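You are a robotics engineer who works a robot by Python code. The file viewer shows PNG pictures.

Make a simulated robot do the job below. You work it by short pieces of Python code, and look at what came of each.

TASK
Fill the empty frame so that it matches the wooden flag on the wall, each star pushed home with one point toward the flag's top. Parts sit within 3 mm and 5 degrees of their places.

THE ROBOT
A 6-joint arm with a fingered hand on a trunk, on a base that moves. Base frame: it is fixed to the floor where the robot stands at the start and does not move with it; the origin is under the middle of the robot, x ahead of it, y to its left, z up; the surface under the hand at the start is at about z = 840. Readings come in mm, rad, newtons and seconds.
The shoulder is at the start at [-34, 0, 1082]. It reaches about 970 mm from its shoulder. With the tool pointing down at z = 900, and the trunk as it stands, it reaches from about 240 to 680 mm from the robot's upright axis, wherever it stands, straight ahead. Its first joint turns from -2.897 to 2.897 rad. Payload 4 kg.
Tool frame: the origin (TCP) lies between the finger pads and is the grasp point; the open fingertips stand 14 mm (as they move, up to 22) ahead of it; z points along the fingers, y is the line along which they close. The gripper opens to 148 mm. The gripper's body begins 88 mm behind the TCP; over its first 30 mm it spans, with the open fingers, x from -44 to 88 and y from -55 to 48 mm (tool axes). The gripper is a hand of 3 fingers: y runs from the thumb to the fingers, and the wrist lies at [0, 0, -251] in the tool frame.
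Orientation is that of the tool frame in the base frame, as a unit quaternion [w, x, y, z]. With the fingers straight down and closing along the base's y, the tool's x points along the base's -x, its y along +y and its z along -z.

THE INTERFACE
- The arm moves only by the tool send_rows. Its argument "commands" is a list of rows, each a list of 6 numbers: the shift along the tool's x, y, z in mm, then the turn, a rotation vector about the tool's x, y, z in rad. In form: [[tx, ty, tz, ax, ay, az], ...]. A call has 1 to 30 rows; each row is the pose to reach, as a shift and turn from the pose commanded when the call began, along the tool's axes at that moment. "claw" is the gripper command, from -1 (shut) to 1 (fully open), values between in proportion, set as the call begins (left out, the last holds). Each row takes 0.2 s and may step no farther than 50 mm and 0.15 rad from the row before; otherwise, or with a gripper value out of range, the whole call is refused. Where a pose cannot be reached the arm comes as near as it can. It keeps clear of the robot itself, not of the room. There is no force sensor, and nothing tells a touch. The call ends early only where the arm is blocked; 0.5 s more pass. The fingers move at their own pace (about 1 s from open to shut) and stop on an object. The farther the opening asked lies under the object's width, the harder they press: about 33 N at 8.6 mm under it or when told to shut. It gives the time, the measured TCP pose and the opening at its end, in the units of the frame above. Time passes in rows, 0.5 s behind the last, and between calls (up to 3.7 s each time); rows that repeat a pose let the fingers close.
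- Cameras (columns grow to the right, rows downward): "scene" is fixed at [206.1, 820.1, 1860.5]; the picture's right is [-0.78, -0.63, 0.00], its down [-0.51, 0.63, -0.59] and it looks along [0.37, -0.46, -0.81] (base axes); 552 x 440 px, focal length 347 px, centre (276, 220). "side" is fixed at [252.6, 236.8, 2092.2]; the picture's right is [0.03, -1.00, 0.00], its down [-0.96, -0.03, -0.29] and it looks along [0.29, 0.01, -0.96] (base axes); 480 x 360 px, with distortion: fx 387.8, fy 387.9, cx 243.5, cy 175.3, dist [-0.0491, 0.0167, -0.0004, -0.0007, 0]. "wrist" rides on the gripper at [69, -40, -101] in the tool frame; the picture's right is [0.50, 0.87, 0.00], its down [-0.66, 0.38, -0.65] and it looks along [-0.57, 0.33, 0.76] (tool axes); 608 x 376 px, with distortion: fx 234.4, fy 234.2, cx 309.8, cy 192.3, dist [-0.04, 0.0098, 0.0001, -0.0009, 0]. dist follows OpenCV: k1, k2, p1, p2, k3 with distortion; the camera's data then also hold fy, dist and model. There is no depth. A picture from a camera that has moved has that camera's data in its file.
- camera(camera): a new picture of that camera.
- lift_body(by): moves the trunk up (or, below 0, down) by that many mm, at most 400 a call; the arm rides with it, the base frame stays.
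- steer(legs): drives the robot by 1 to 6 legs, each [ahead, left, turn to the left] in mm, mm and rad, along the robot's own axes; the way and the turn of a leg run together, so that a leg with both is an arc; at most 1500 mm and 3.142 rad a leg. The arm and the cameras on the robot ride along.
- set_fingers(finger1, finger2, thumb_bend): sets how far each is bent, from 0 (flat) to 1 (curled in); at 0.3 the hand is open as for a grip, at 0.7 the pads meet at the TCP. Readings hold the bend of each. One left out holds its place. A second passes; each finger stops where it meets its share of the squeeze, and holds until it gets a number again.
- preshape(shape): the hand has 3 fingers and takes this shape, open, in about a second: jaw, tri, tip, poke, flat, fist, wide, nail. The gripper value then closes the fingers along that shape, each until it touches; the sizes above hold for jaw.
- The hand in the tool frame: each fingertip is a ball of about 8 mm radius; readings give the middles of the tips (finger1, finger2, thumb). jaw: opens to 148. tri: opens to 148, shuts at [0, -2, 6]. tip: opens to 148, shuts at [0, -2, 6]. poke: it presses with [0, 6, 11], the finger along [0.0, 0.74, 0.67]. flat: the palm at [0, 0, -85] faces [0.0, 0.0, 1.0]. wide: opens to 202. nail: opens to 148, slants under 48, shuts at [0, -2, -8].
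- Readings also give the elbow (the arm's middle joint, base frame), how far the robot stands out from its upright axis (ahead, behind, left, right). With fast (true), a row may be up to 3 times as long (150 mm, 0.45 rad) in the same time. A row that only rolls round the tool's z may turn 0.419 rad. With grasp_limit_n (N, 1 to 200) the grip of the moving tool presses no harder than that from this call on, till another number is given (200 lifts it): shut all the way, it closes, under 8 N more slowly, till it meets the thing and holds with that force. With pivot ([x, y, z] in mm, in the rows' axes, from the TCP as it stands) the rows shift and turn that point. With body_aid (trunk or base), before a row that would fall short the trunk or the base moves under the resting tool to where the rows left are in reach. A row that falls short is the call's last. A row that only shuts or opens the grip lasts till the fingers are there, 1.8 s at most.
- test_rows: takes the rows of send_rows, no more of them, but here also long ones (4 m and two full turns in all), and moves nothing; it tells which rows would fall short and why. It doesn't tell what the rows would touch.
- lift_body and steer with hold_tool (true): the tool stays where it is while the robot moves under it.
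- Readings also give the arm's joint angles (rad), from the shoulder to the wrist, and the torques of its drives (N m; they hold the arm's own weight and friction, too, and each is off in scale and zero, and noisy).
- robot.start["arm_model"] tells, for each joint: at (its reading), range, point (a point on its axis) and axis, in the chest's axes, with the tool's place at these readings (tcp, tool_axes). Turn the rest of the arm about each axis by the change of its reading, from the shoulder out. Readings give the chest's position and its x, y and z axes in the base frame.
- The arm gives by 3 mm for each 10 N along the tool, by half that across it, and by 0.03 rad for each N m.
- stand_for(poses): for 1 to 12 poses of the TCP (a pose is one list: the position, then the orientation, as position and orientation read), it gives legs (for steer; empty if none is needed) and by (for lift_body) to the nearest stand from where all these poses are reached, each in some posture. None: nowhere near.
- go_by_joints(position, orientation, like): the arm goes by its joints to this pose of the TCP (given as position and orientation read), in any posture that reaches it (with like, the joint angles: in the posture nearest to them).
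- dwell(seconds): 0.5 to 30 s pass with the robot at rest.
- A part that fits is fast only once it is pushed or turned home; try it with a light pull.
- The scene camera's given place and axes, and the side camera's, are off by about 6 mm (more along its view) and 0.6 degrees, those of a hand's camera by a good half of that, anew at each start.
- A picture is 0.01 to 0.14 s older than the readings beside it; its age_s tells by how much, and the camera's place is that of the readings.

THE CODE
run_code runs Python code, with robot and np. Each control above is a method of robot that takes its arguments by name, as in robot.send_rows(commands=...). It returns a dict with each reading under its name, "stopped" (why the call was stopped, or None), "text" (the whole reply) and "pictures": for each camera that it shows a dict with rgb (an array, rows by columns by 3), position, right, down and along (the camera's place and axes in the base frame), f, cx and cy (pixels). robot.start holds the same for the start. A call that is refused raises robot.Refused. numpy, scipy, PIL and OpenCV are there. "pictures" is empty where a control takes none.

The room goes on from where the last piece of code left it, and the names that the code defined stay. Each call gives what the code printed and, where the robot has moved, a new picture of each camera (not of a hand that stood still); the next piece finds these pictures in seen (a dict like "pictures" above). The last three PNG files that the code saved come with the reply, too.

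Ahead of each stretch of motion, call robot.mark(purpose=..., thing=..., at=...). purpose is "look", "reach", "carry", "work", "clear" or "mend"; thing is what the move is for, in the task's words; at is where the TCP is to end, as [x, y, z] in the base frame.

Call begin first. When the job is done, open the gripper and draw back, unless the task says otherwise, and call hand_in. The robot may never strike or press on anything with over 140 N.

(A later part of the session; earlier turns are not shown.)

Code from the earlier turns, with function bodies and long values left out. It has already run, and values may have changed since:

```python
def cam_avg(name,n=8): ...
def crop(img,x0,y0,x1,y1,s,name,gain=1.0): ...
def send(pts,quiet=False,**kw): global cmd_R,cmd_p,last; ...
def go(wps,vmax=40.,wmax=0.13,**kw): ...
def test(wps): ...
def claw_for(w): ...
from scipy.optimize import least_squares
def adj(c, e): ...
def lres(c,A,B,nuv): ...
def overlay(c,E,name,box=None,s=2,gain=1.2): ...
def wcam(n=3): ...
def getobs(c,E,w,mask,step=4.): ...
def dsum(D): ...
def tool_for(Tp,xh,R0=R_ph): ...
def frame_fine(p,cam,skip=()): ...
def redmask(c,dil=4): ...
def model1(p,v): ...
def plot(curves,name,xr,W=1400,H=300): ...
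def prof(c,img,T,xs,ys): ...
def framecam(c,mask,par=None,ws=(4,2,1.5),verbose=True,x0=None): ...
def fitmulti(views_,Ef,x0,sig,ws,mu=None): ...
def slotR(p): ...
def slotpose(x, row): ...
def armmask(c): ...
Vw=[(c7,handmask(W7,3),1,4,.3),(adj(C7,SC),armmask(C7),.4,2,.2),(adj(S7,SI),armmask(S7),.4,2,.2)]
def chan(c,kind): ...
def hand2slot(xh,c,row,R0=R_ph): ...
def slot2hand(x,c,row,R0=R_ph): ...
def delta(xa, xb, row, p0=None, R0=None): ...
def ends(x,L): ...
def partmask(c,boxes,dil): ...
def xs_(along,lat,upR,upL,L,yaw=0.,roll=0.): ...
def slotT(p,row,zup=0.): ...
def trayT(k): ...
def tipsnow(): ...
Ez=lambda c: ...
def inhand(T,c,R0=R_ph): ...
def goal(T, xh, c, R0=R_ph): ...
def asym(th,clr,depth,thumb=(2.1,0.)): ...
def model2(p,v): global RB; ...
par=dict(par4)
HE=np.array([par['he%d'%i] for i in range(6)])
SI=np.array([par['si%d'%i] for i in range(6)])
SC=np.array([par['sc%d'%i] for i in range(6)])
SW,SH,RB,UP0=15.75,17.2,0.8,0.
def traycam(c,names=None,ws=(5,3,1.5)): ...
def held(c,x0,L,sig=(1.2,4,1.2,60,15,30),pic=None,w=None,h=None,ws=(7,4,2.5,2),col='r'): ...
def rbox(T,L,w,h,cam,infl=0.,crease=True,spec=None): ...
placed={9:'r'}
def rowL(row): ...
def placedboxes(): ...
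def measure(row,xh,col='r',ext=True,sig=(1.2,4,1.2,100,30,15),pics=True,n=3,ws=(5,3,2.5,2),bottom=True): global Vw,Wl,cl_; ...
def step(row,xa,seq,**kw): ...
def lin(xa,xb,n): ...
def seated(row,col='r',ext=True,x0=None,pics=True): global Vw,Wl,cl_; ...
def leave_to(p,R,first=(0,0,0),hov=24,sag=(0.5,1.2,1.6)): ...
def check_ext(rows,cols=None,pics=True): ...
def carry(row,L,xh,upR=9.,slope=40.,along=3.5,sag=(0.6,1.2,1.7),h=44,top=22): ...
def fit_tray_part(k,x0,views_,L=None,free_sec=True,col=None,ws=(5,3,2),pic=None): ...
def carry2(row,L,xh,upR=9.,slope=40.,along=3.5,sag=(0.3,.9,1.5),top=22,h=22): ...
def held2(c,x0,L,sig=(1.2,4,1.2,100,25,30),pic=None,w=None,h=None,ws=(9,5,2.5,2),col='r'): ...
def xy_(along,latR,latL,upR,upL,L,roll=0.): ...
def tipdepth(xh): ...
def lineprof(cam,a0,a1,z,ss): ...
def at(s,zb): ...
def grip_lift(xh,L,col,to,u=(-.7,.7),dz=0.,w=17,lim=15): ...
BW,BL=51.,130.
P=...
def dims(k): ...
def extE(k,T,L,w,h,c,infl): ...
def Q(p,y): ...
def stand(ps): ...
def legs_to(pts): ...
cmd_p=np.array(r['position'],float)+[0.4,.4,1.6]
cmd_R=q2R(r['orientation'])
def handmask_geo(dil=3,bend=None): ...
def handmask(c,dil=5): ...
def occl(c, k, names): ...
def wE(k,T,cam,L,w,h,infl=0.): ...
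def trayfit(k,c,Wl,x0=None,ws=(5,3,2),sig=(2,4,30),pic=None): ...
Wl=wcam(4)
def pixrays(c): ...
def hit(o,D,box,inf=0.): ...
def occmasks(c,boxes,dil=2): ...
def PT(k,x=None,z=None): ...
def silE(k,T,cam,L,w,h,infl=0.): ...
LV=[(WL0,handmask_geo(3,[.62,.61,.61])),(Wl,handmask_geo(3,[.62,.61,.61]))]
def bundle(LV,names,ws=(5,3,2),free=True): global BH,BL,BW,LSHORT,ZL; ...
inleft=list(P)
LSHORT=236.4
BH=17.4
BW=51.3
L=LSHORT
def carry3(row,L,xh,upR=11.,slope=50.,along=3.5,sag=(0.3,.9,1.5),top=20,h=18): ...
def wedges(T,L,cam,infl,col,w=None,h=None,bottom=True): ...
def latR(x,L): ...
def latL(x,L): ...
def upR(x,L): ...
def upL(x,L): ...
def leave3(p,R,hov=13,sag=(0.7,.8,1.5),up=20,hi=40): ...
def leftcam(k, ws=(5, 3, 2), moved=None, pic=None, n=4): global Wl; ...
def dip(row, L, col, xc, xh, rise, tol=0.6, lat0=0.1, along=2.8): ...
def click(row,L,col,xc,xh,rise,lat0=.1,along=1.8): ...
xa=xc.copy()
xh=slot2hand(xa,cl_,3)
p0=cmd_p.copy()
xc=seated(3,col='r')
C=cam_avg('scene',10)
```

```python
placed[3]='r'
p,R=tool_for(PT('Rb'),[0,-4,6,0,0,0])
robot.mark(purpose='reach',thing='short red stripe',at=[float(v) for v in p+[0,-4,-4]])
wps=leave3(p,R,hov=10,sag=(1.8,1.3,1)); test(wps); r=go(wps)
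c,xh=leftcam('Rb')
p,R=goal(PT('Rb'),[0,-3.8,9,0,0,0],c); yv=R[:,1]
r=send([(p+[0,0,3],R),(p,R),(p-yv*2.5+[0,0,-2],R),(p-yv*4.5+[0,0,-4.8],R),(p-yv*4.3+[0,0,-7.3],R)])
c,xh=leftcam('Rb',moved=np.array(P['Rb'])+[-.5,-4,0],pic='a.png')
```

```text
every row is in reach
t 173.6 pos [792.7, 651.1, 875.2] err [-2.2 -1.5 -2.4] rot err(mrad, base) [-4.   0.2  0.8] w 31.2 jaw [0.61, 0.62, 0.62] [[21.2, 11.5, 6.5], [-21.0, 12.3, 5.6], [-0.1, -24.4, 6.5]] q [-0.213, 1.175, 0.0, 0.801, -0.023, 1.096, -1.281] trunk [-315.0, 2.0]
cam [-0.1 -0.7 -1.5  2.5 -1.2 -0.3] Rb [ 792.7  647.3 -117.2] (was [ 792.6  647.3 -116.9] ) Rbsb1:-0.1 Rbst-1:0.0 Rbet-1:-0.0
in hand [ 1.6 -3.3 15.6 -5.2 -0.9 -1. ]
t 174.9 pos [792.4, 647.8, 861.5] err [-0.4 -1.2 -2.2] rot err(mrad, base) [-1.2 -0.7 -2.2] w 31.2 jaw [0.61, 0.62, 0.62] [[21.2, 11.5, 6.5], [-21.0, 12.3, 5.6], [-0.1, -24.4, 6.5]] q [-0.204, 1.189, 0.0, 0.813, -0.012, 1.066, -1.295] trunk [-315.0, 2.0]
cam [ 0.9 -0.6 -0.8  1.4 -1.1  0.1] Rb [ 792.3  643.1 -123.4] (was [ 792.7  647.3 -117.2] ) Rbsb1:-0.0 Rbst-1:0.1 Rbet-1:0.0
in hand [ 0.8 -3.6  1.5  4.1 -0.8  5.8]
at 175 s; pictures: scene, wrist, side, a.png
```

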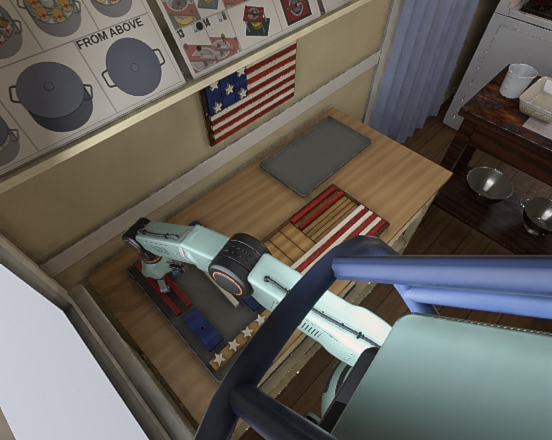

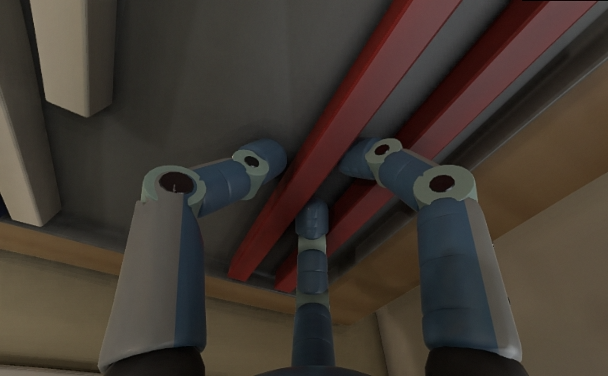

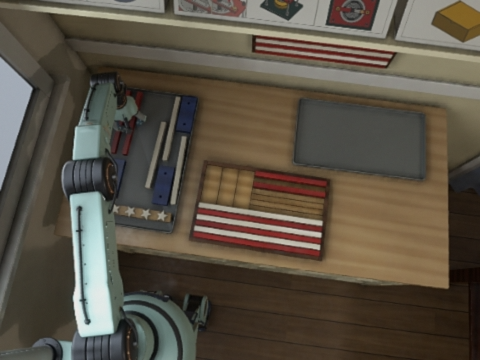

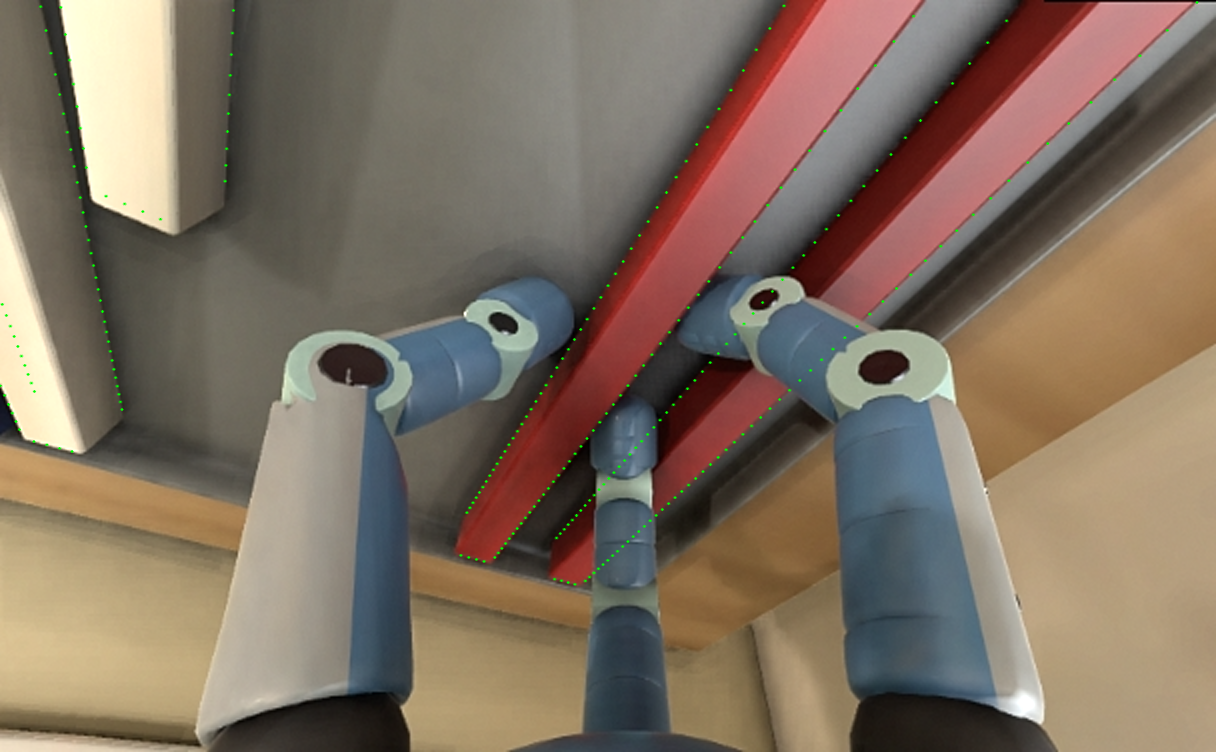

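```python
LV.append((Wl,handmask_geo(3)))
pto=tool_for(slotpose(np.zeros(6),5),[0,-5.5,2,-80,0,0])[0]
xh,ok=grip_lift(xh,LSHORT,'r',('short red stripe',pto),u=(-.8,-.5)); print(ok)
if ok and xh[2]<3.5:
    inleft.remove('Rb'); xh[3]=.5*(xh[3]-70)
    r=go(carry3(5,L,xh,upR=9,top=28,sag=(2,1,.9),along=3))
    xc=measure(5,xh,col='r'); print(tipdepth(slot2hand(xc,cl_,5)))
```

```text
t 176.1 pos [792.5, 647.7, 861.9] err [-0.3 -1.3 -1.8] rot err(mrad, base) [-1.2 -0.7 -4.2] w 20.9 jaw [0.71, 0.71, 0.64] [[6.4, 7.7, 1.5], [-6.7, 7.7, 2.0], [0.1, -18.1, 5.3]] q [-0.204, 1.189, 0.0, 0.813, -0.012, 1.066, -1.295] trunk [-315.0, 2.0]
t 177.1 pos [786.8, 644.6, 890.7] err [-2.  -1.9 -1. ] rot err(mrad, base) [-1.3 -2.7 -4.2] w 21.0 jaw [0.71, 0.71, 0.64] [[6.4, 7.7, 1.5], [-6.7, 7.7, 2.0], [0.1, -18.1, 5.3]] q [-0.202, 1.117, 0.0, 0.876, -0.012, 1.075, -1.297] trunk [-315.0, 2.0]
in hand [  0.1  -3.8   2.2  12.8 -30.   12.6  -0.2] sb1:65/0.05/0.21 sc1:73/0.53/0.13 st-1:67/-0.09/0.09 et-1:4/-0.11/0.41
True
t 181.2 pos [533.6, 107.1, 882.6] err [-2.6  0.1 -1.8] rot err(mrad, base) [-0.9  0.9 -1.3] w 21.0 jaw [0.71, 0.71, 0.64] [[6.4, 7.7, 1.5], [-7.4, 8.0, 0.7], [0.1, -18.1, 5.3]] q [0.763, 0.965, 0.0, 1.271, 0.112, 0.93, -0.775] trunk [-315.0, 2.0]
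frame cam [ 0.13  0.08 -1.07 -0.75 -0.15 -0.05] [0.23 0.4  0.14 2.21 1.49 1.05] 86 mad 0.09
wrist: right end: lat -0.41 up 8.90 | left end: lat 0.22 up 22.24 | along 2.74 roll -31 | sd [1.1 0.2 0.6 9.1 5.1 1.7] | hand [ -0.3  -4.9   1.4 -62.5 -23.    9.2]
     sb1:65/0.00/0.07 sc1:74/-0.01/0.25 st-1:67/-0.00/0.09 et-1:4/-0.05/0.06
all:   right end: lat -0.46 up 9.10 | left end: lat 0.41 up 22.77 | along 2.99 roll -29 [-0.  -1.1 -0.2]
[[  5.  -11.1  -1.8]
 [ -8.  -11.7  -1.1]
 [ -1.4  15.5  -3.5]]
at 181 s; pictures: scene, wrist, side, b.png, a.png
```

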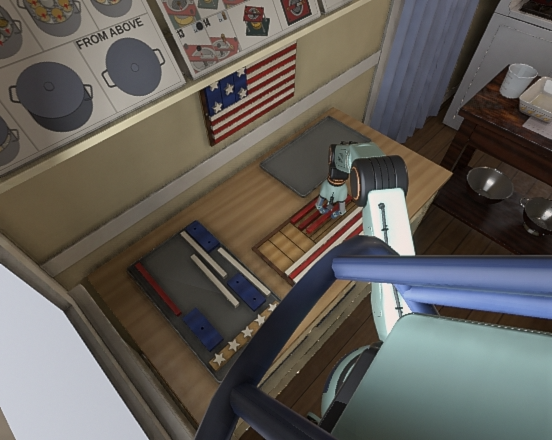

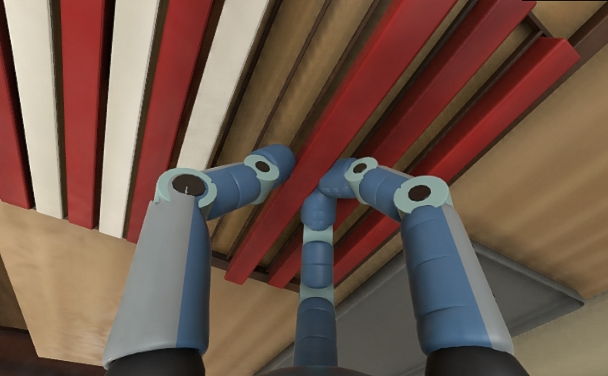

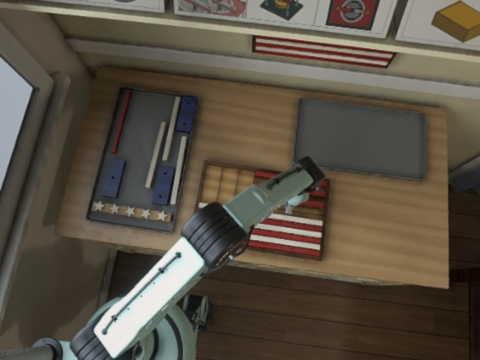

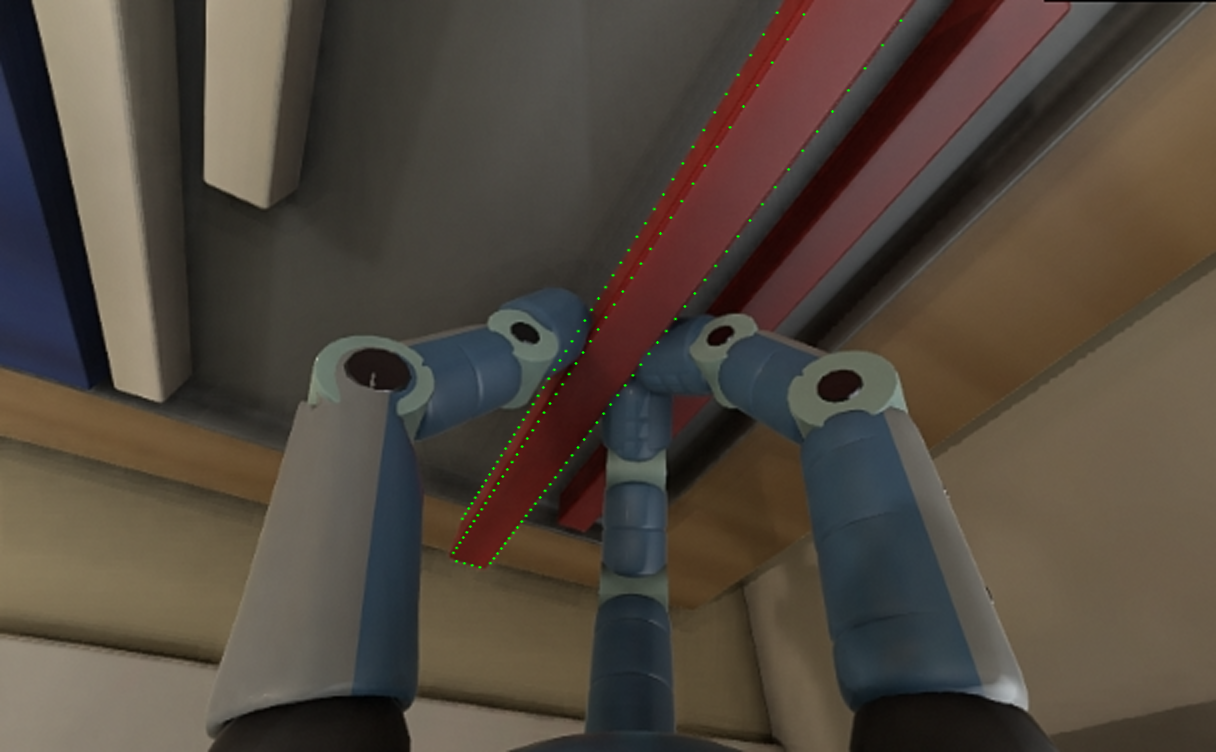

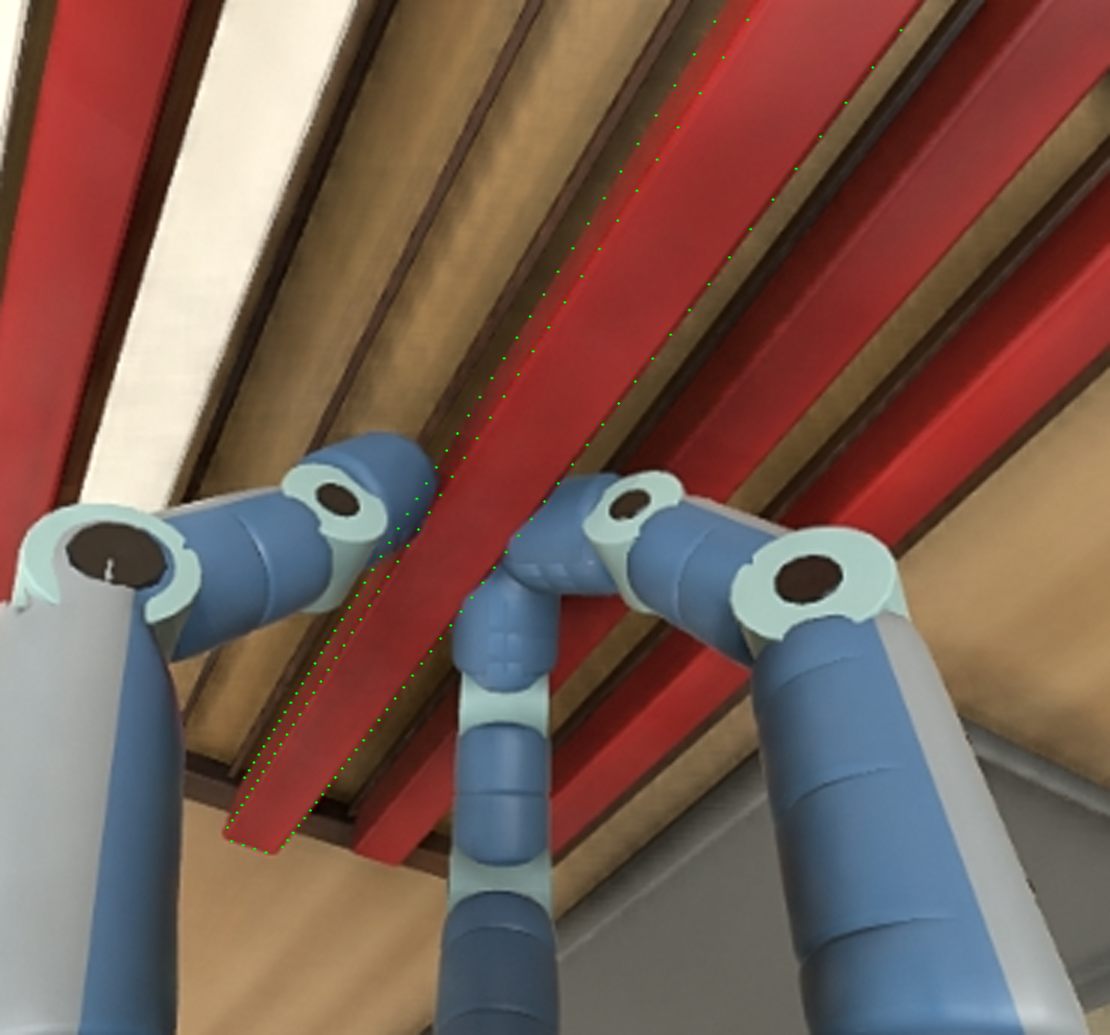

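```python
xc,xh=dip(5,L,'r',xc,xh,11)
```

```text
t 182.0 pos [532.3, 105.2, 876.9] err [-3.8 -1.9 -2.2] rot err(mrad, base) [ 1.1  0.6 -2.4] w 20.7 jaw [0.71, 0.71, 0.64] [[6.4, 7.7, 1.5], [-6.4, 8.1, 1.7], [0.6, -18.3, 6.5]] q [0.752, 0.984, 0.0, 1.248, 0.08, 0.949, -0.738] trunk [-315.0, 2.0]
frame cam [ 0.14  0.38  0.02 -1.85 -0.2   0.51] [0.23 0.38 0.11 2.01 1.46 1.18] 65 mad 0.13
wrist: right end: lat 1.13 up 4.71 | left end: lat 0.50 up 16.84 | along 2.06 roll -1 | sd [1.1 0.2 0.6 9.  5.1 1.7] | hand [ -0.8  -5.    1.2 -60.9 -17.3   7.3]
     sb1:65/-0.01/0.06 sc1:74/0.07/0.13 st-1:67/-0.02/0.09 et-1:4/-0.06/0.01
t 182.9 pos [535.6, 107.0, 872.6] err [-1.3 -0.2 -2.1] rot err(mrad, base) [ 1.3 -2.3 -6.3] w 20.7 jaw [0.71, 0.71, 0.64] [[6.4, 7.7, 1.5], [-6.8, 7.9, 1.7], [0.6, -18.3, 6.5]] q [0.75, 0.995, 0.0, 1.239, 0.08, 0.946, -0.735] trunk [-315.0, 2.0]
frame cam [-0.31  0.44  0.01 -0.48  0.59 -1.1 ] [0.4  0.44 0.13 2.05 2.26 1.7 ] 72 mad 0.10
wrist: right end: lat -0.13 up 0.76 | left end: lat -1.77 up 12.66 | along 1.94 roll -5 | sd [1.1 0.2 0.6 9.  5.1 1.7] | hand [ -1.   -5.    1.2 -62.8 -18.3  11.5]
     sb1:66/-0.01/0.08 sc1:74/0.02/0.13 st-1:68/-0.00/0.09 et-1:4/-0.04/0.03
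all:   right end: lat -0.24 up 1.23 | left end: lat -1.39 up 13.90 | along 2.64 roll -5 [-0.1 -1.3 -0.2]
at 183 s; pictures: scene, wrist, side
```

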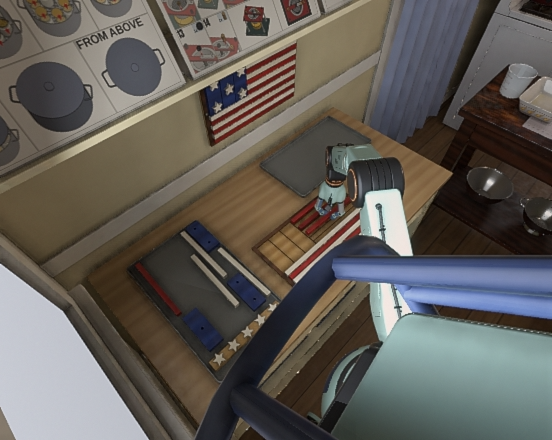

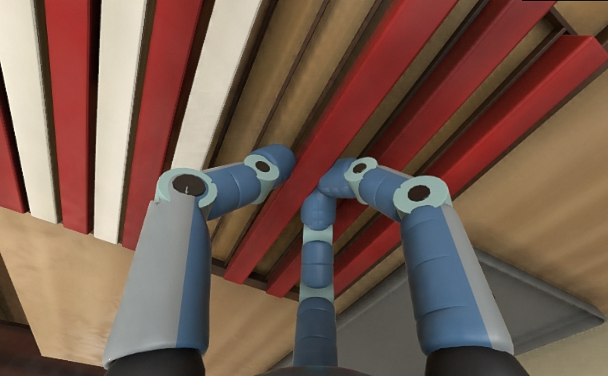

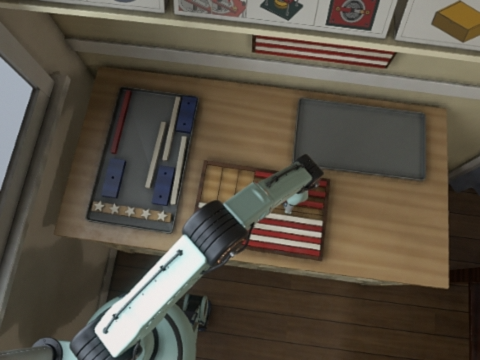

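```python
xa=xc.copy(); xa[0]=2.3; xh=slot2hand(xa,cl_,5)
r=step(5,xa,[xy_(.5,.1,-.5,.7,11,L),xy_(-1.0,.1,0,.7,8.5,L),xy_(-1.0,.1,0,.7,5.5,L),xy_(-1,.1,0,.9,2.4,L)])
xc=measure(5,xh,pics=False)
if abs(latL(xc,L))<.9 and xc[0]<.3 and upL(xc,L)<4.2:
    robot.mark(purpose='clear',thing='short red stripe',at=[float(v) for v in cmd_p+[0,0,5]])
    p0=cmd_p.copy()
    r=send([(p0+[0,0,.7],cmd_R),(p0+[0,0,2.5],cmd_R),(p0+[0,0,5],cmd_R)],claw=claw_for(32))
    xc=seated(5,col='r')
```

```text
t 184.2 pos [534.7, 102.4, 868.2] err [-0.8 -1.7 -1.4] rot err(mrad, base) [ 1.4 -0.3 -4.2] w 20.7 jaw [0.71, 0.71, 0.64] [[6.4, 7.7, 1.5], [-6.8, 7.9, 1.7], [0.6, -18.3, 6.5]] q [0.74, 0.993, 0.0, 1.258, 0.033, 0.902, -0.702] trunk [-315.0, 2.0]
frame cam [ 1.07  0.09  0.61 -1.32  1.47  2.08] [0.5  0.56 0.87 2.41 2.21 1.83] 53 mad 0.11
wrist: right end: lat -0.57 up -0.02 | left end: lat -0.50 up 2.85 | along -1.88 roll -1 | sd [1.1 0.2 0.6 9.  5.1 1.7] | hand [ -1.   -5.    1.1 -63.9  -9.3  11.6]
     sb1:65/-0.00/0.12 sc1:74/0.02/0.15 st-1:67/-0.04/0.11 et-1:4/-0.06/0.01
all:   right end: lat -0.57 up 0.61 | left end: lat 0.09 up 4.98 | along -0.95 roll 0 [-0.2 -1.1 -0.3]
t 185.8 pos [533.7, 102.9, 872.1] err [-1.8 -1.2 -2.5] rot err(mrad, base) [ 1.4 -0.3 -4.2] w 32.8 jaw [0.62, 0.62, 0.61] [[19.4, 12.4, 6.2], [-20.8, 12.1, 5.0], [-0.4, -24.3, 6.0]] q [0.74, 0.983, 0.0, 1.265, 0.033, 0.906, -0.702] trunk [-315.0, 2.0]
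frame cam [-0.02  0.46 -0.03 -1.36 -0.81  0.83] [0.41 0.55 0.1  2.41 2.13 1.74] 58 mad 0.10
wrist: right end: lat -0.31 up 0.23 | left end: lat -0.11 up -1.64 | along -0.06 roll 6 | sd [ 0.6  0.2  0.7 23.7  5.5  1.9]
     sc1:78/0.14/0.25 st-1:71/-0.03/0.07 et-1:3/-0.07/0.05
all:   right end: lat -0.32 up 0.74 | left end: lat 0.13 up -0.81 | along 0.51 roll -36 [-0.2 -1.  -0. ]
at 186 s; pictures: scene, wrist, side, a.png
```

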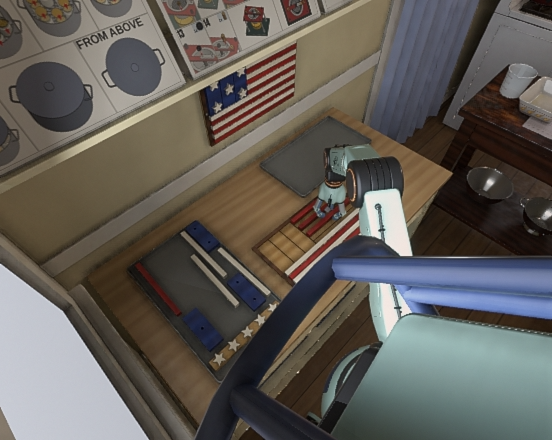

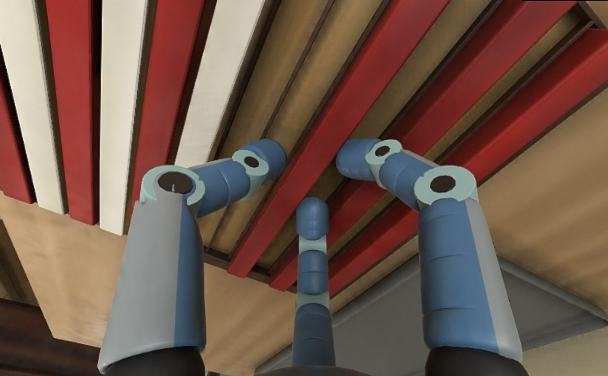

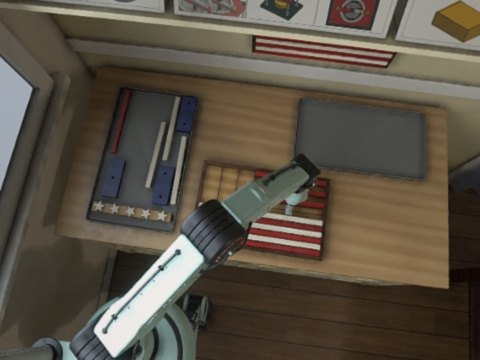

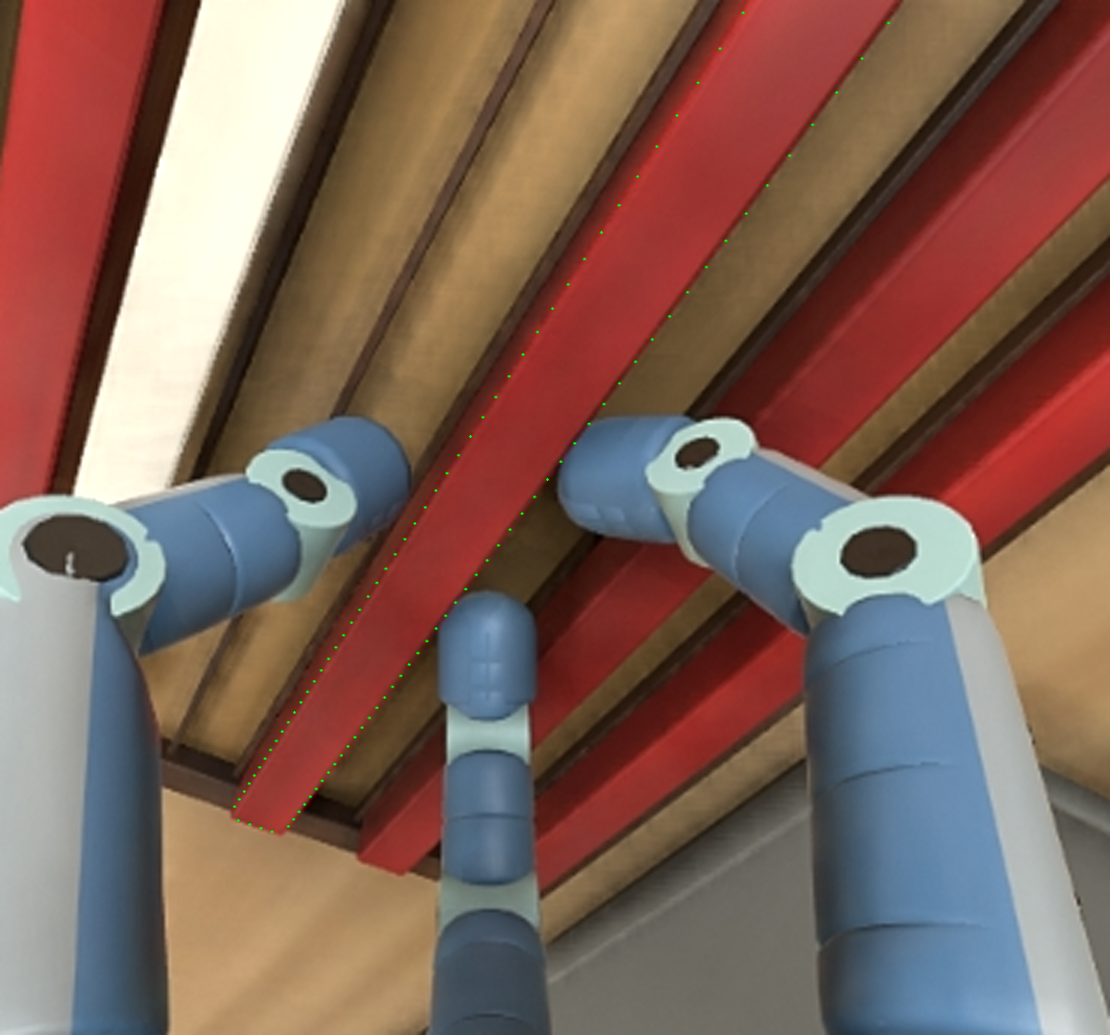

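```python
placed[5]='r'
seat={k:np.zeros(3) for k in placed}   # along, lat, yaw of each seated part
def seatT(k,s=None):
    s=seat.get(k,np.zeros(3)) if s is None else s
    return slotpose(np.array([s[0],s[1],0,0,0,s[2]]),k)
def pdims(k): return (rowL(k),SW,SH) if isinstance(k,int) else (BL,BW,BH)
def placedboxes(): return [(seatT(k),)+pdims(k) for k in placed]
def framecam2(W,extra=None,ws=(4,2.2,1.5),verbose=True,store=False,pic=None):
    c0=adj(W,HE); hm=handmask(W,3); ks=list(placed); n=len(ks)
    B={k:(seatT(k),)+pdims(k) for k in ks}
    if extra is not None: B['x']=extra
    x=np.r_[np.zeros(6),np.concatenate([seat.get(k,np.zeros(3)) for k in ks])]; mu=x.copy()
    sig=np.r_[1,1,1,3,3,3,np.concatenate([[.4,.3,1.5 if pdims(k)[0]>300 else 2.5] for k in ks])]
    EF=frame_fine(par,c0['position']); CH={'r':'f','w':'w','b':'blue'}
    def Ep(x):
        return {k:{a:e[:3]+(CH[placed[k]],1) for a,e in rbox(seatT(k,x[6+3*i:9+3*i]),*pdims(k),c0['position'],crease=False).items() if a[1]=='t'} for i,k in enumerate(ks)}
    for it,w in enumerate(ws):
        c=adj(c0,x[:6])
        if it<2:
            om=occmasks(c,B,dil=2); xm=partmask(c,[extra],6) if extra is not None else np.zeros_like(hm); pm=hm|xm|partmask(c,[B[k] for k in ks],2)
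        OF=getobs(c,EF,w,pm,6); E=Ep(x); OP={k:getobs(c,E[k],w,hm|xm|om[k],7) for k in ks}
        def res(x,det=False):
            c=adj(c0,x[:6]); E=Ep(x); D={('F',a):lres(c,EF[a][0],EF[a][1],nn) for a,nn in OF.items()}
            D.update({(k,a):lres(c,E[k][a][0],E[k][a][1],nn) for k in ks for a,nn in OP[k].items() if a in E[k]})
            if det: return D
            out=[]
            for (k,a),v in D.items():
                s=v/(max(.25,w/6)*(1 if k=='F' else 1.5)); out.append(min(1,np.sqrt((10 if k=='F' or a[0]=='s' else 2)/len(v)))*np.sign(s)*np.sqrt(2*np.log1p(s*s/2)))
            return np.r_[np.concatenate(out),(x-mu)/sig]
        so=least_squares(res,x,x_scale=np.minimum(sig,5),max_nfev=12); x=so.x
    D=res(x,True); a=np.concatenate(list(D.values())); sd=np.sqrt(np.diag(np.linalg.inv(so.jac.T@so.jac)))
    if verbose: print('frame cam',x[:6].round(2),sd[:6].round(2),sum(len(v) for (k,_),v in D.items() if k=='F'),len(a),'mad %.2f'%(1.48*np.median(abs(a))))
    if verbose>1: print({k:x[6+3*i:9+3*i].round(2).tolist() for i,k in enumerate(ks)}); print(' '.join('%s%s:%d/%.2f'%(k,a,len(v),np.median(v)) for (k,a),v in D.items()))
    if store:
        for i,k in enumerate(ks): seat[k]=x[6+3*i:9+3*i].copy()
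    c=adj(c0,x[:6])
    if pic: overlay(c,{str(k)+a:e[:2] for k,E in Ep(x).items() for a,e in E.items()},pic)
    return c
import time; t0=time.time(); c=framecam2(Wl,verbose=2,store=True,pic='a.png'); print(time.time()-t0)
def measure(row,xh,col='r',ext=False,sig=(1.2,4,1.2,100,30,15),pics=False,n=3,ws=(5,3,2.5,2),bottom=True):
    global Vw,Wl,cl_
    L=rowL(row); Wl=wcam(n); hm=handmask(Wl,1); c0=adj(Wl,HE)
    x0=hand2slot(xh,c0,row); c=framecam2(Wl,(slotpose(x0,row),L,SW,SH)); cl_=c
    mu=hand2slot(xh,c,row); Vw=[(c,hm,1,4,.3)]
    def Ef(x,i):
        if i==0: return wedges(slotpose(x,row),L,c['position'],x[6],col,bottom=bottom)
        return rbox(slotpose(x,row),L,SW,SH,Vw[i][0]['position'],infl=x[6+i],crease=False,spec=('f' if col=='r' else 'w',1))
    x,sd,DD=fitmulti(Vw,Ef,np.r_[mu,0,-1,-.5],list(sig)+[.1,1,1],ws)
    print('wrist:',ends(x,L),'| hand',slot2hand(x,c,row).round(1)); print('    ',dsum(DD[0]))
    if pics: overlay(c,{k:e[:2] for k,e in Ef(x,0).items()},'a.png',box=(150,0,520,345),s=3)
    if ext:
        S,C=cam_avg('side',4),cam_avg('scene',4); Vw+=[(adj(C,SC),armmask(C),.4,2,.2),(adj(S,SI),armmask(S),.4,2,.2)]
        x2,sd,DD=fitmulti(Vw,Ef,x,list(sig)+[.1,1,1],(3,2.5,2),mu=np.r_[mu,0,-1,-.5]); print('all:  ',ends(x2,L),x2[6:].round(1))
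    return x[:6]
def seated(row,col='r',x0=None,pics=True):
    global Vw,Wl,cl_
    L=rowL(row); Wl=wcam(3); hm=handmask(Wl,1); x0=np.zeros(6) if x0 is None else np.array(x0,float)
    c=framecam2(Wl,(slotpose(x0,row),L,SW,SH)); cl_=c; Vw=[(c,hm,1,4,.3)]
    Ef=lambda x,i:wedges(slotpose(x,row),L,c['position'],x[6],col,bottom=False)
    x,sd,DD=fitmulti(Vw,Ef,np.r_[x0,0],[.6,.6,3,30,15,3,.1],(4,3,2))
    print('seated? ',ends(x,L)); print('    ',dsum(DD[0]))
    if pics: overlay(c,{k:e[:2] for k,e in Ef(np.zeros(9),0).items()},'a.png',box=(150,0,520,345),s=3)
    return x[:6]
```

```text
frame cam [ 0.07 -0.02  0.02 -3.42 -0.65  0.92] [0.09 0.13 0.05 0.73 0.56 0.41] 224 485 mad 0.08
{9: [0.0, 0.24, -0.5], 11: [0.04, -0.02, -0.44], 10: [0.05, -0.08, 0.45], 13: [0.05, 0.0, -0.0], 12: [0.32, -0.08, 0.27], 8: [0.0, -0.1, 0.43], 1: [-0.0, 0.14, 0.66], 3: [0.11, 0.19, 1.13], 5: [-0.08, 0.18, 3.31]}
Frib1b:35/0.02 Frib3b:30/-0.06 Frib5b:38/-0.04 Frib6a:27/-0.11 Frib6b:28/-0.04 Frib7a:26/0.30 Fdiv3a:4/-0.03 Fdiv3b:2/0.04 FTa:24/0.02 FRa:5/-0.16 FRb:5/0.11 9st1:30/-0.01 11st1:30/0.00 11et-1:3/0.03 10st1:31/0.01 10et-1:3/0.04 13et-1:3/0.05 12st1:20/0.02 12et-1:3/0.20 8st1:21/0.00 1st-1:35/-0.02 3st-1:39/-0.02 3et-1:2/0.07 5st-1:39/-0.01 5et-1:2/-0.06
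6.922303199768066
at 186 s; pictures: a.png
```

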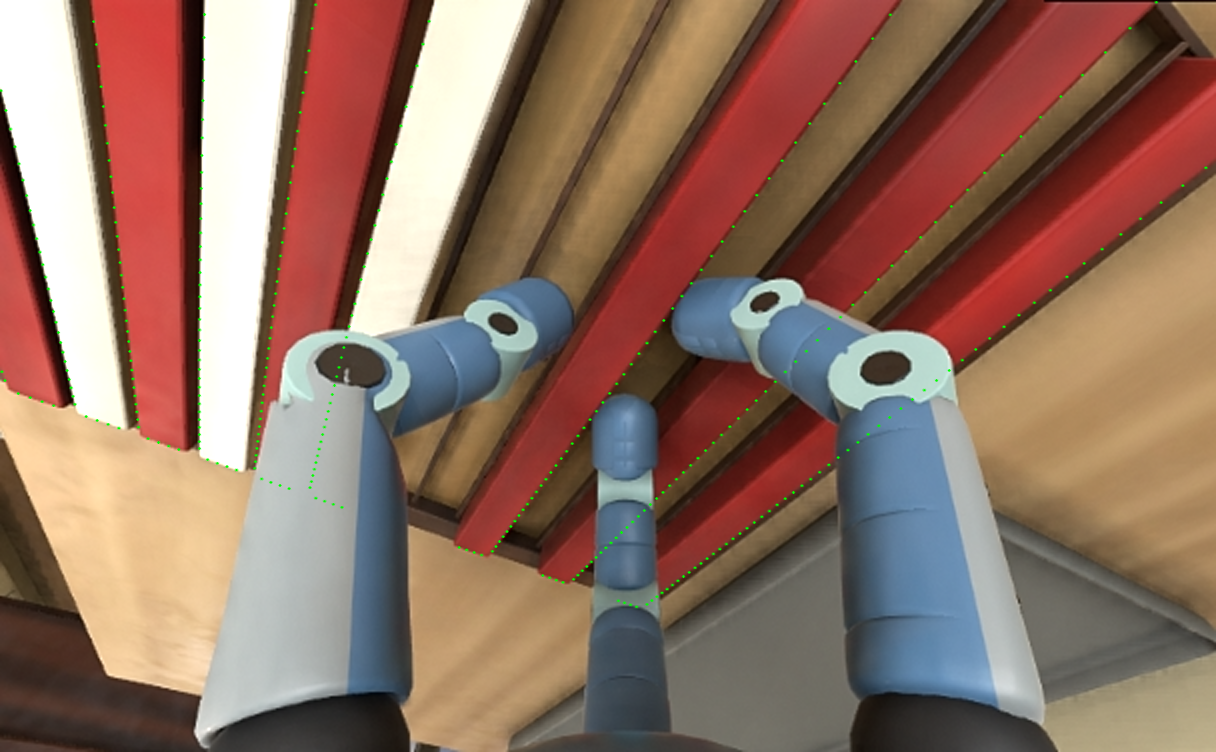

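```python
p,R=tool_for(PT('Ra'),[0,-4,6,0,0,0])
robot.mark(purpose='reach',thing='short red stripe',at=[float(v) for v in p+[0,-3,-4]])
wps=leave3(p,R,hov=10,sag=(1.8,1.3,1.8),up=17,hi=36); test(wps); r=go(wps)
inleft_all=list(inleft); P['Wa'][0]=679.5; P['Wa'][1]=549.7
c,xh=leftcam('Ra')
p,R=goal(PT('Ra'),[0,-4.2,9,0,0,0],c); yv=R[:,1]
r=send([(p+[0,0,3],R),(p,R),(p-yv*1.5+[0,0,-2.3],R),(p-yv*2.5+[0,0,-4.8],R),(p-yv*2.5+[0,0,-7.1],R)])
c,xh=leftcam('Ra',moved=np.array(P['Ra'])+[-.3,-2,0],pic='a.png')
```

```text
every row is in reach
t 190.1 pos [798.9, 688.4, 877.1] err [-0.1 -0.1 -1.3] rot err(mrad, base) [ 0.1  2.  -4.3] w 33.1 jaw [0.61, 0.62, 0.61] [[20.8, 12.1, 5.9], [-20.8, 12.1, 5.0], [-0.4, -24.3, 6.0]] q [-0.262, 1.236, 0.0, 0.672, -0.019, 1.168, -1.232] trunk [-315.0, 2.0]
cam [-0.7  0.4 -0.9  0.3 -0.6 -1.2] Ra [ 796.6  683.  -116. ] (was [ 796.7  683.3 -115.8] ) Rasb1:-0.0 Rast-1:0.0 Raet-1:-0.0
in hand [ 2.8 -4.8 17.  -1.  -2.1 -4.8]
t 191.3 pos [794.5, 685.1, 862.7] err [-1.3 -0.7 -0.6] rot err(mrad, base) [-0.7  4.2 -1.1] w 33.1 jaw [0.61, 0.62, 0.61] [[20.8, 12.1, 5.9], [-20.8, 12.1, 5.0], [-0.4, -24.3, 6.0]] q [-0.257, 1.234, 0.0, 0.717, -0.019, 1.122, -1.244] trunk [-315.0, 2.0]
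cam [-0.6 -0.4 -0.2  0.7 -1.3 -0.3] Ra [ 796.4  680.1 -113.2] (was [ 796.6  683.  -116. ] ) Rasb1:-0.0 Rast-1:0.1 Raet-1:0.0
in hand [-1.  -3.6  2.1 -0.7 -1.9  0.6]
at 191 s; pictures: scene, wrist, side, a.png
```

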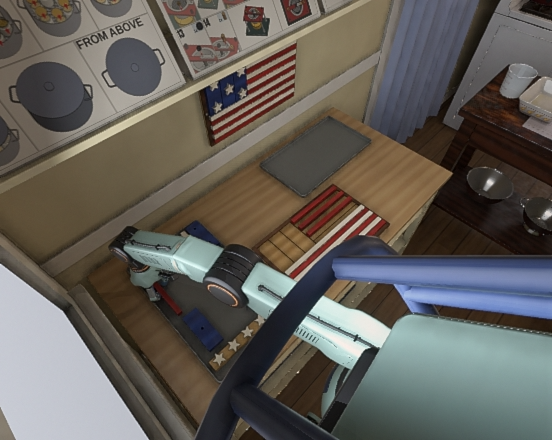

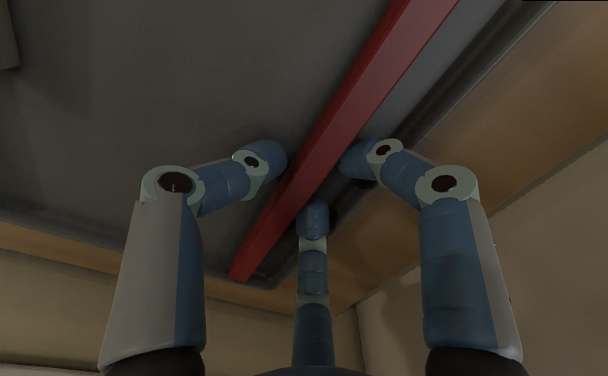

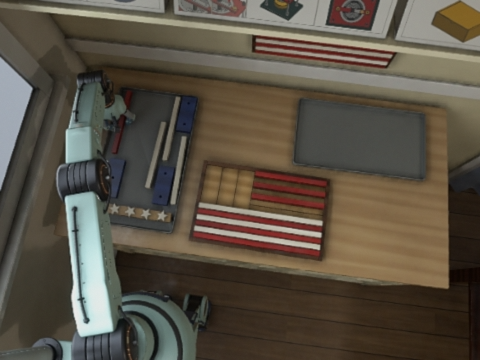

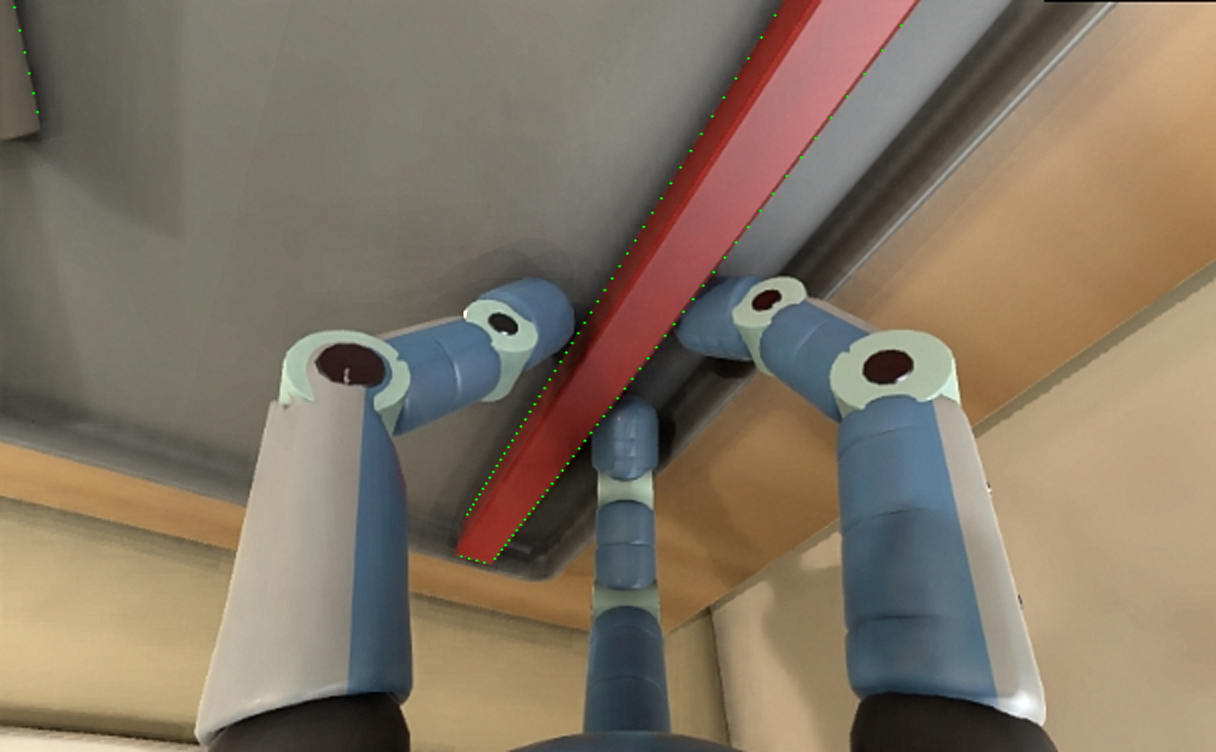

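```python
pto=tool_for(slotpose(xs_(0,0,1,26,L),7),[0,-5.5,2,-70,0,0])[0]
xh,ok=grip_lift(xh,LSHORT,'r',('short red stripe',pto),u=(-.8,-.5)); print(ok)
if ok and xh[2]<3.5:
    inleft.remove('Ra'); xh[3]=-65; xh[1]=-5; xh[4]*=.75
    r=go(carry3(7,L,xh,upR=11,slope=100,top=24,sag=(2.3,.8,1.5),along=3,h=24))
    xc=measure(7,xh,col='r',pics=True); print(tipdepth(slot2hand(xc,cl_,7)))
```

```text
t 192.6 pos [794.4, 685.0, 863.0] err [-1.4 -0.8 -0.3] rot err(mrad, base) [-0.7  4.2 -1.1] w 19.6 jaw [0.71, 0.71, 0.64] [[5.4, 7.8, 2.0], [-7.0, 7.8, 2.1], [-0.1, -18.1, 5.6]] q [-0.257, 1.232, 0.0, 0.719, -0.019, 1.121, -1.244] trunk [-315.0, 2.0]
t 193.7 pos [790.1, 680.9, 891.4] err [-1.7 -2.4  0.1] rot err(mrad, base) [-0.8  2.2 -3.1] w 19.6 jaw [0.71, 0.7, 0.64] [[5.4, 7.8, 2.0], [-7.0, 7.8, 2.1], [0.6, -18.0, 5.9]] q [-0.255, 1.161, 0.0, 0.785, -0.019, 1.126, -1.246] trunk [-315.0, 2.0]
in hand [-1.  -4.5  4.1  8.  -0.3 15.8 -0.2] sb1:63/0.02/0.21 sc1:72/0.71/0.17 st-1:69/-0.08/0.09 et-1:3/-0.00/0.56
True
at 194 s; pictures: scene, wrist, side, b.png
```

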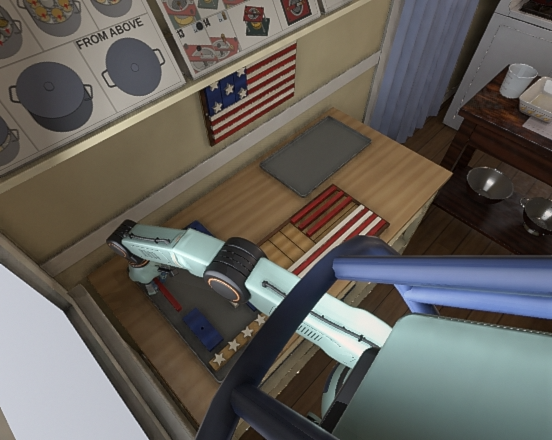

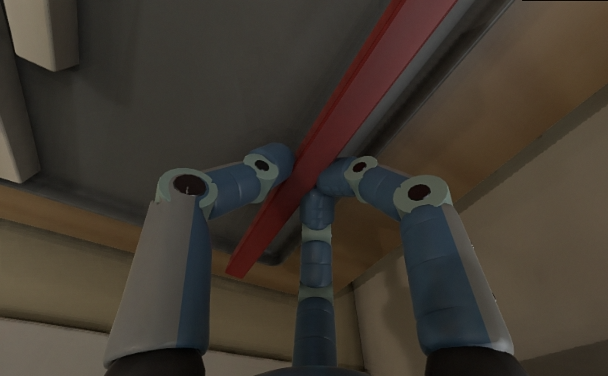

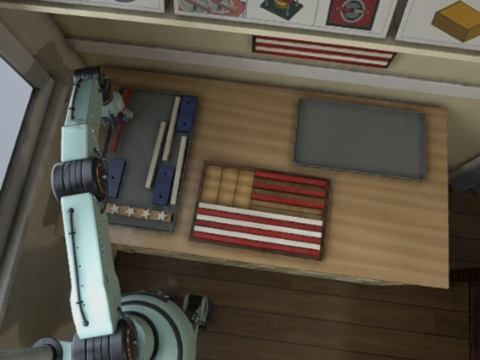

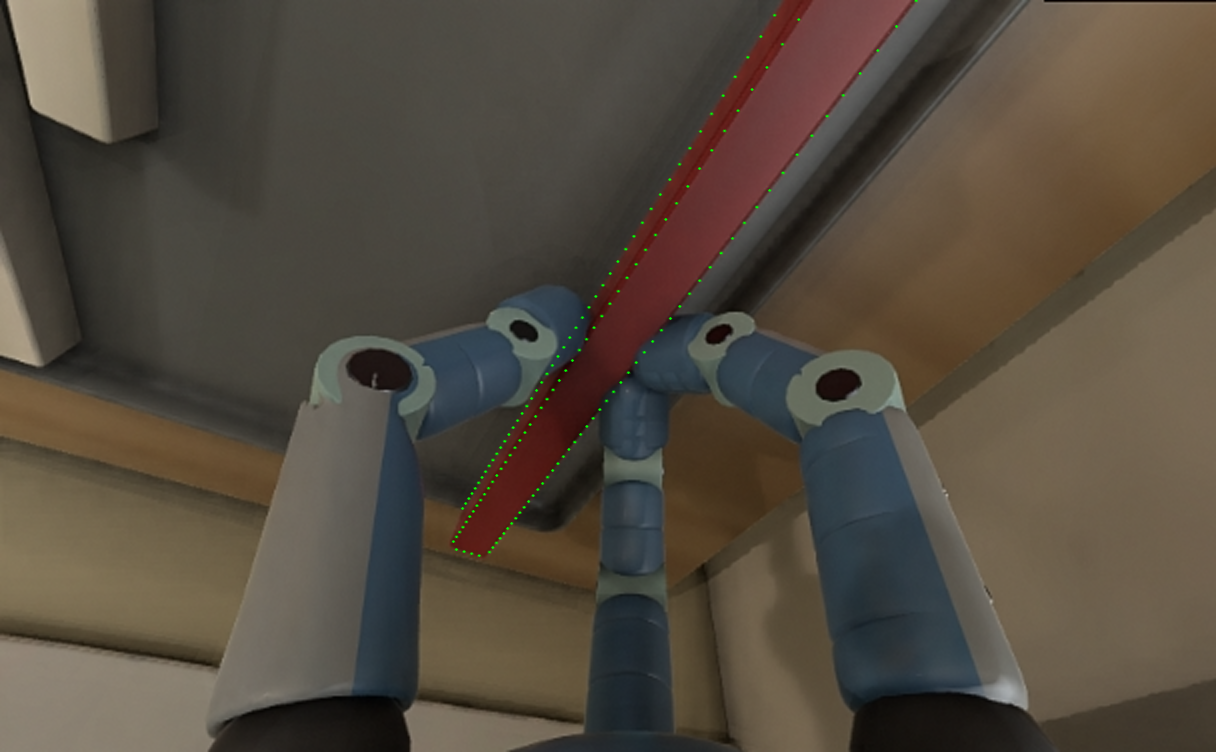

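```python
inleft.remove('Ra'); xh=np.array([-1,-5.6,3.1,-62,3,12.])
r=go(carry3(7,L,xh,upR=11,slope=95,top=24,sag=(2.3,.8,1.5),along=3,h=24))
xc=measure(7,xh,col='r',pics=True); print(tipdepth(slot2hand(xc,cl_,7)))
```

```text
t 197.8 pos [497.8, 111.1, 892.7] err [-3.1 -1.2 -0.3] rot err(mrad, base) [-1.  -3.1 -1.8] w 19.4 jaw [0.71, 0.7, 0.64] [[5.5, 8.2, 2.6], [-7.0, 7.8, 2.1], [0.6, -18.0, 5.9]] q [0.799, 0.906, 0.0, 1.375, 0.103, 0.918, -0.806] trunk [-315.0, 2.0]
frame cam [-0.51  0.09 -0.24  0.27 -0.43 -0.95] [0.17 0.15 0.05 0.77 0.59 0.56] 77 349 mad 0.08
wrist: right end: lat -2.14 up 12.46 | left end: lat -1.54 up 32.95 | along 1.86 roll -8 | hand [ -1.3  -5.    3.4 -65.8  -5.7   7. ]
     sb1:59/0.01/0.09 sc1:71/0.07/0.15 st-1:68/-0.02/0.08 et-1:3/-0.05/0.05
[[  6.4 -11.7  -1.4]
 [ -6.7 -11.2  -0.3]
 [ -0.   15.8  -2.8]]
at 198 s; pictures: scene, wrist, side, a.png
```

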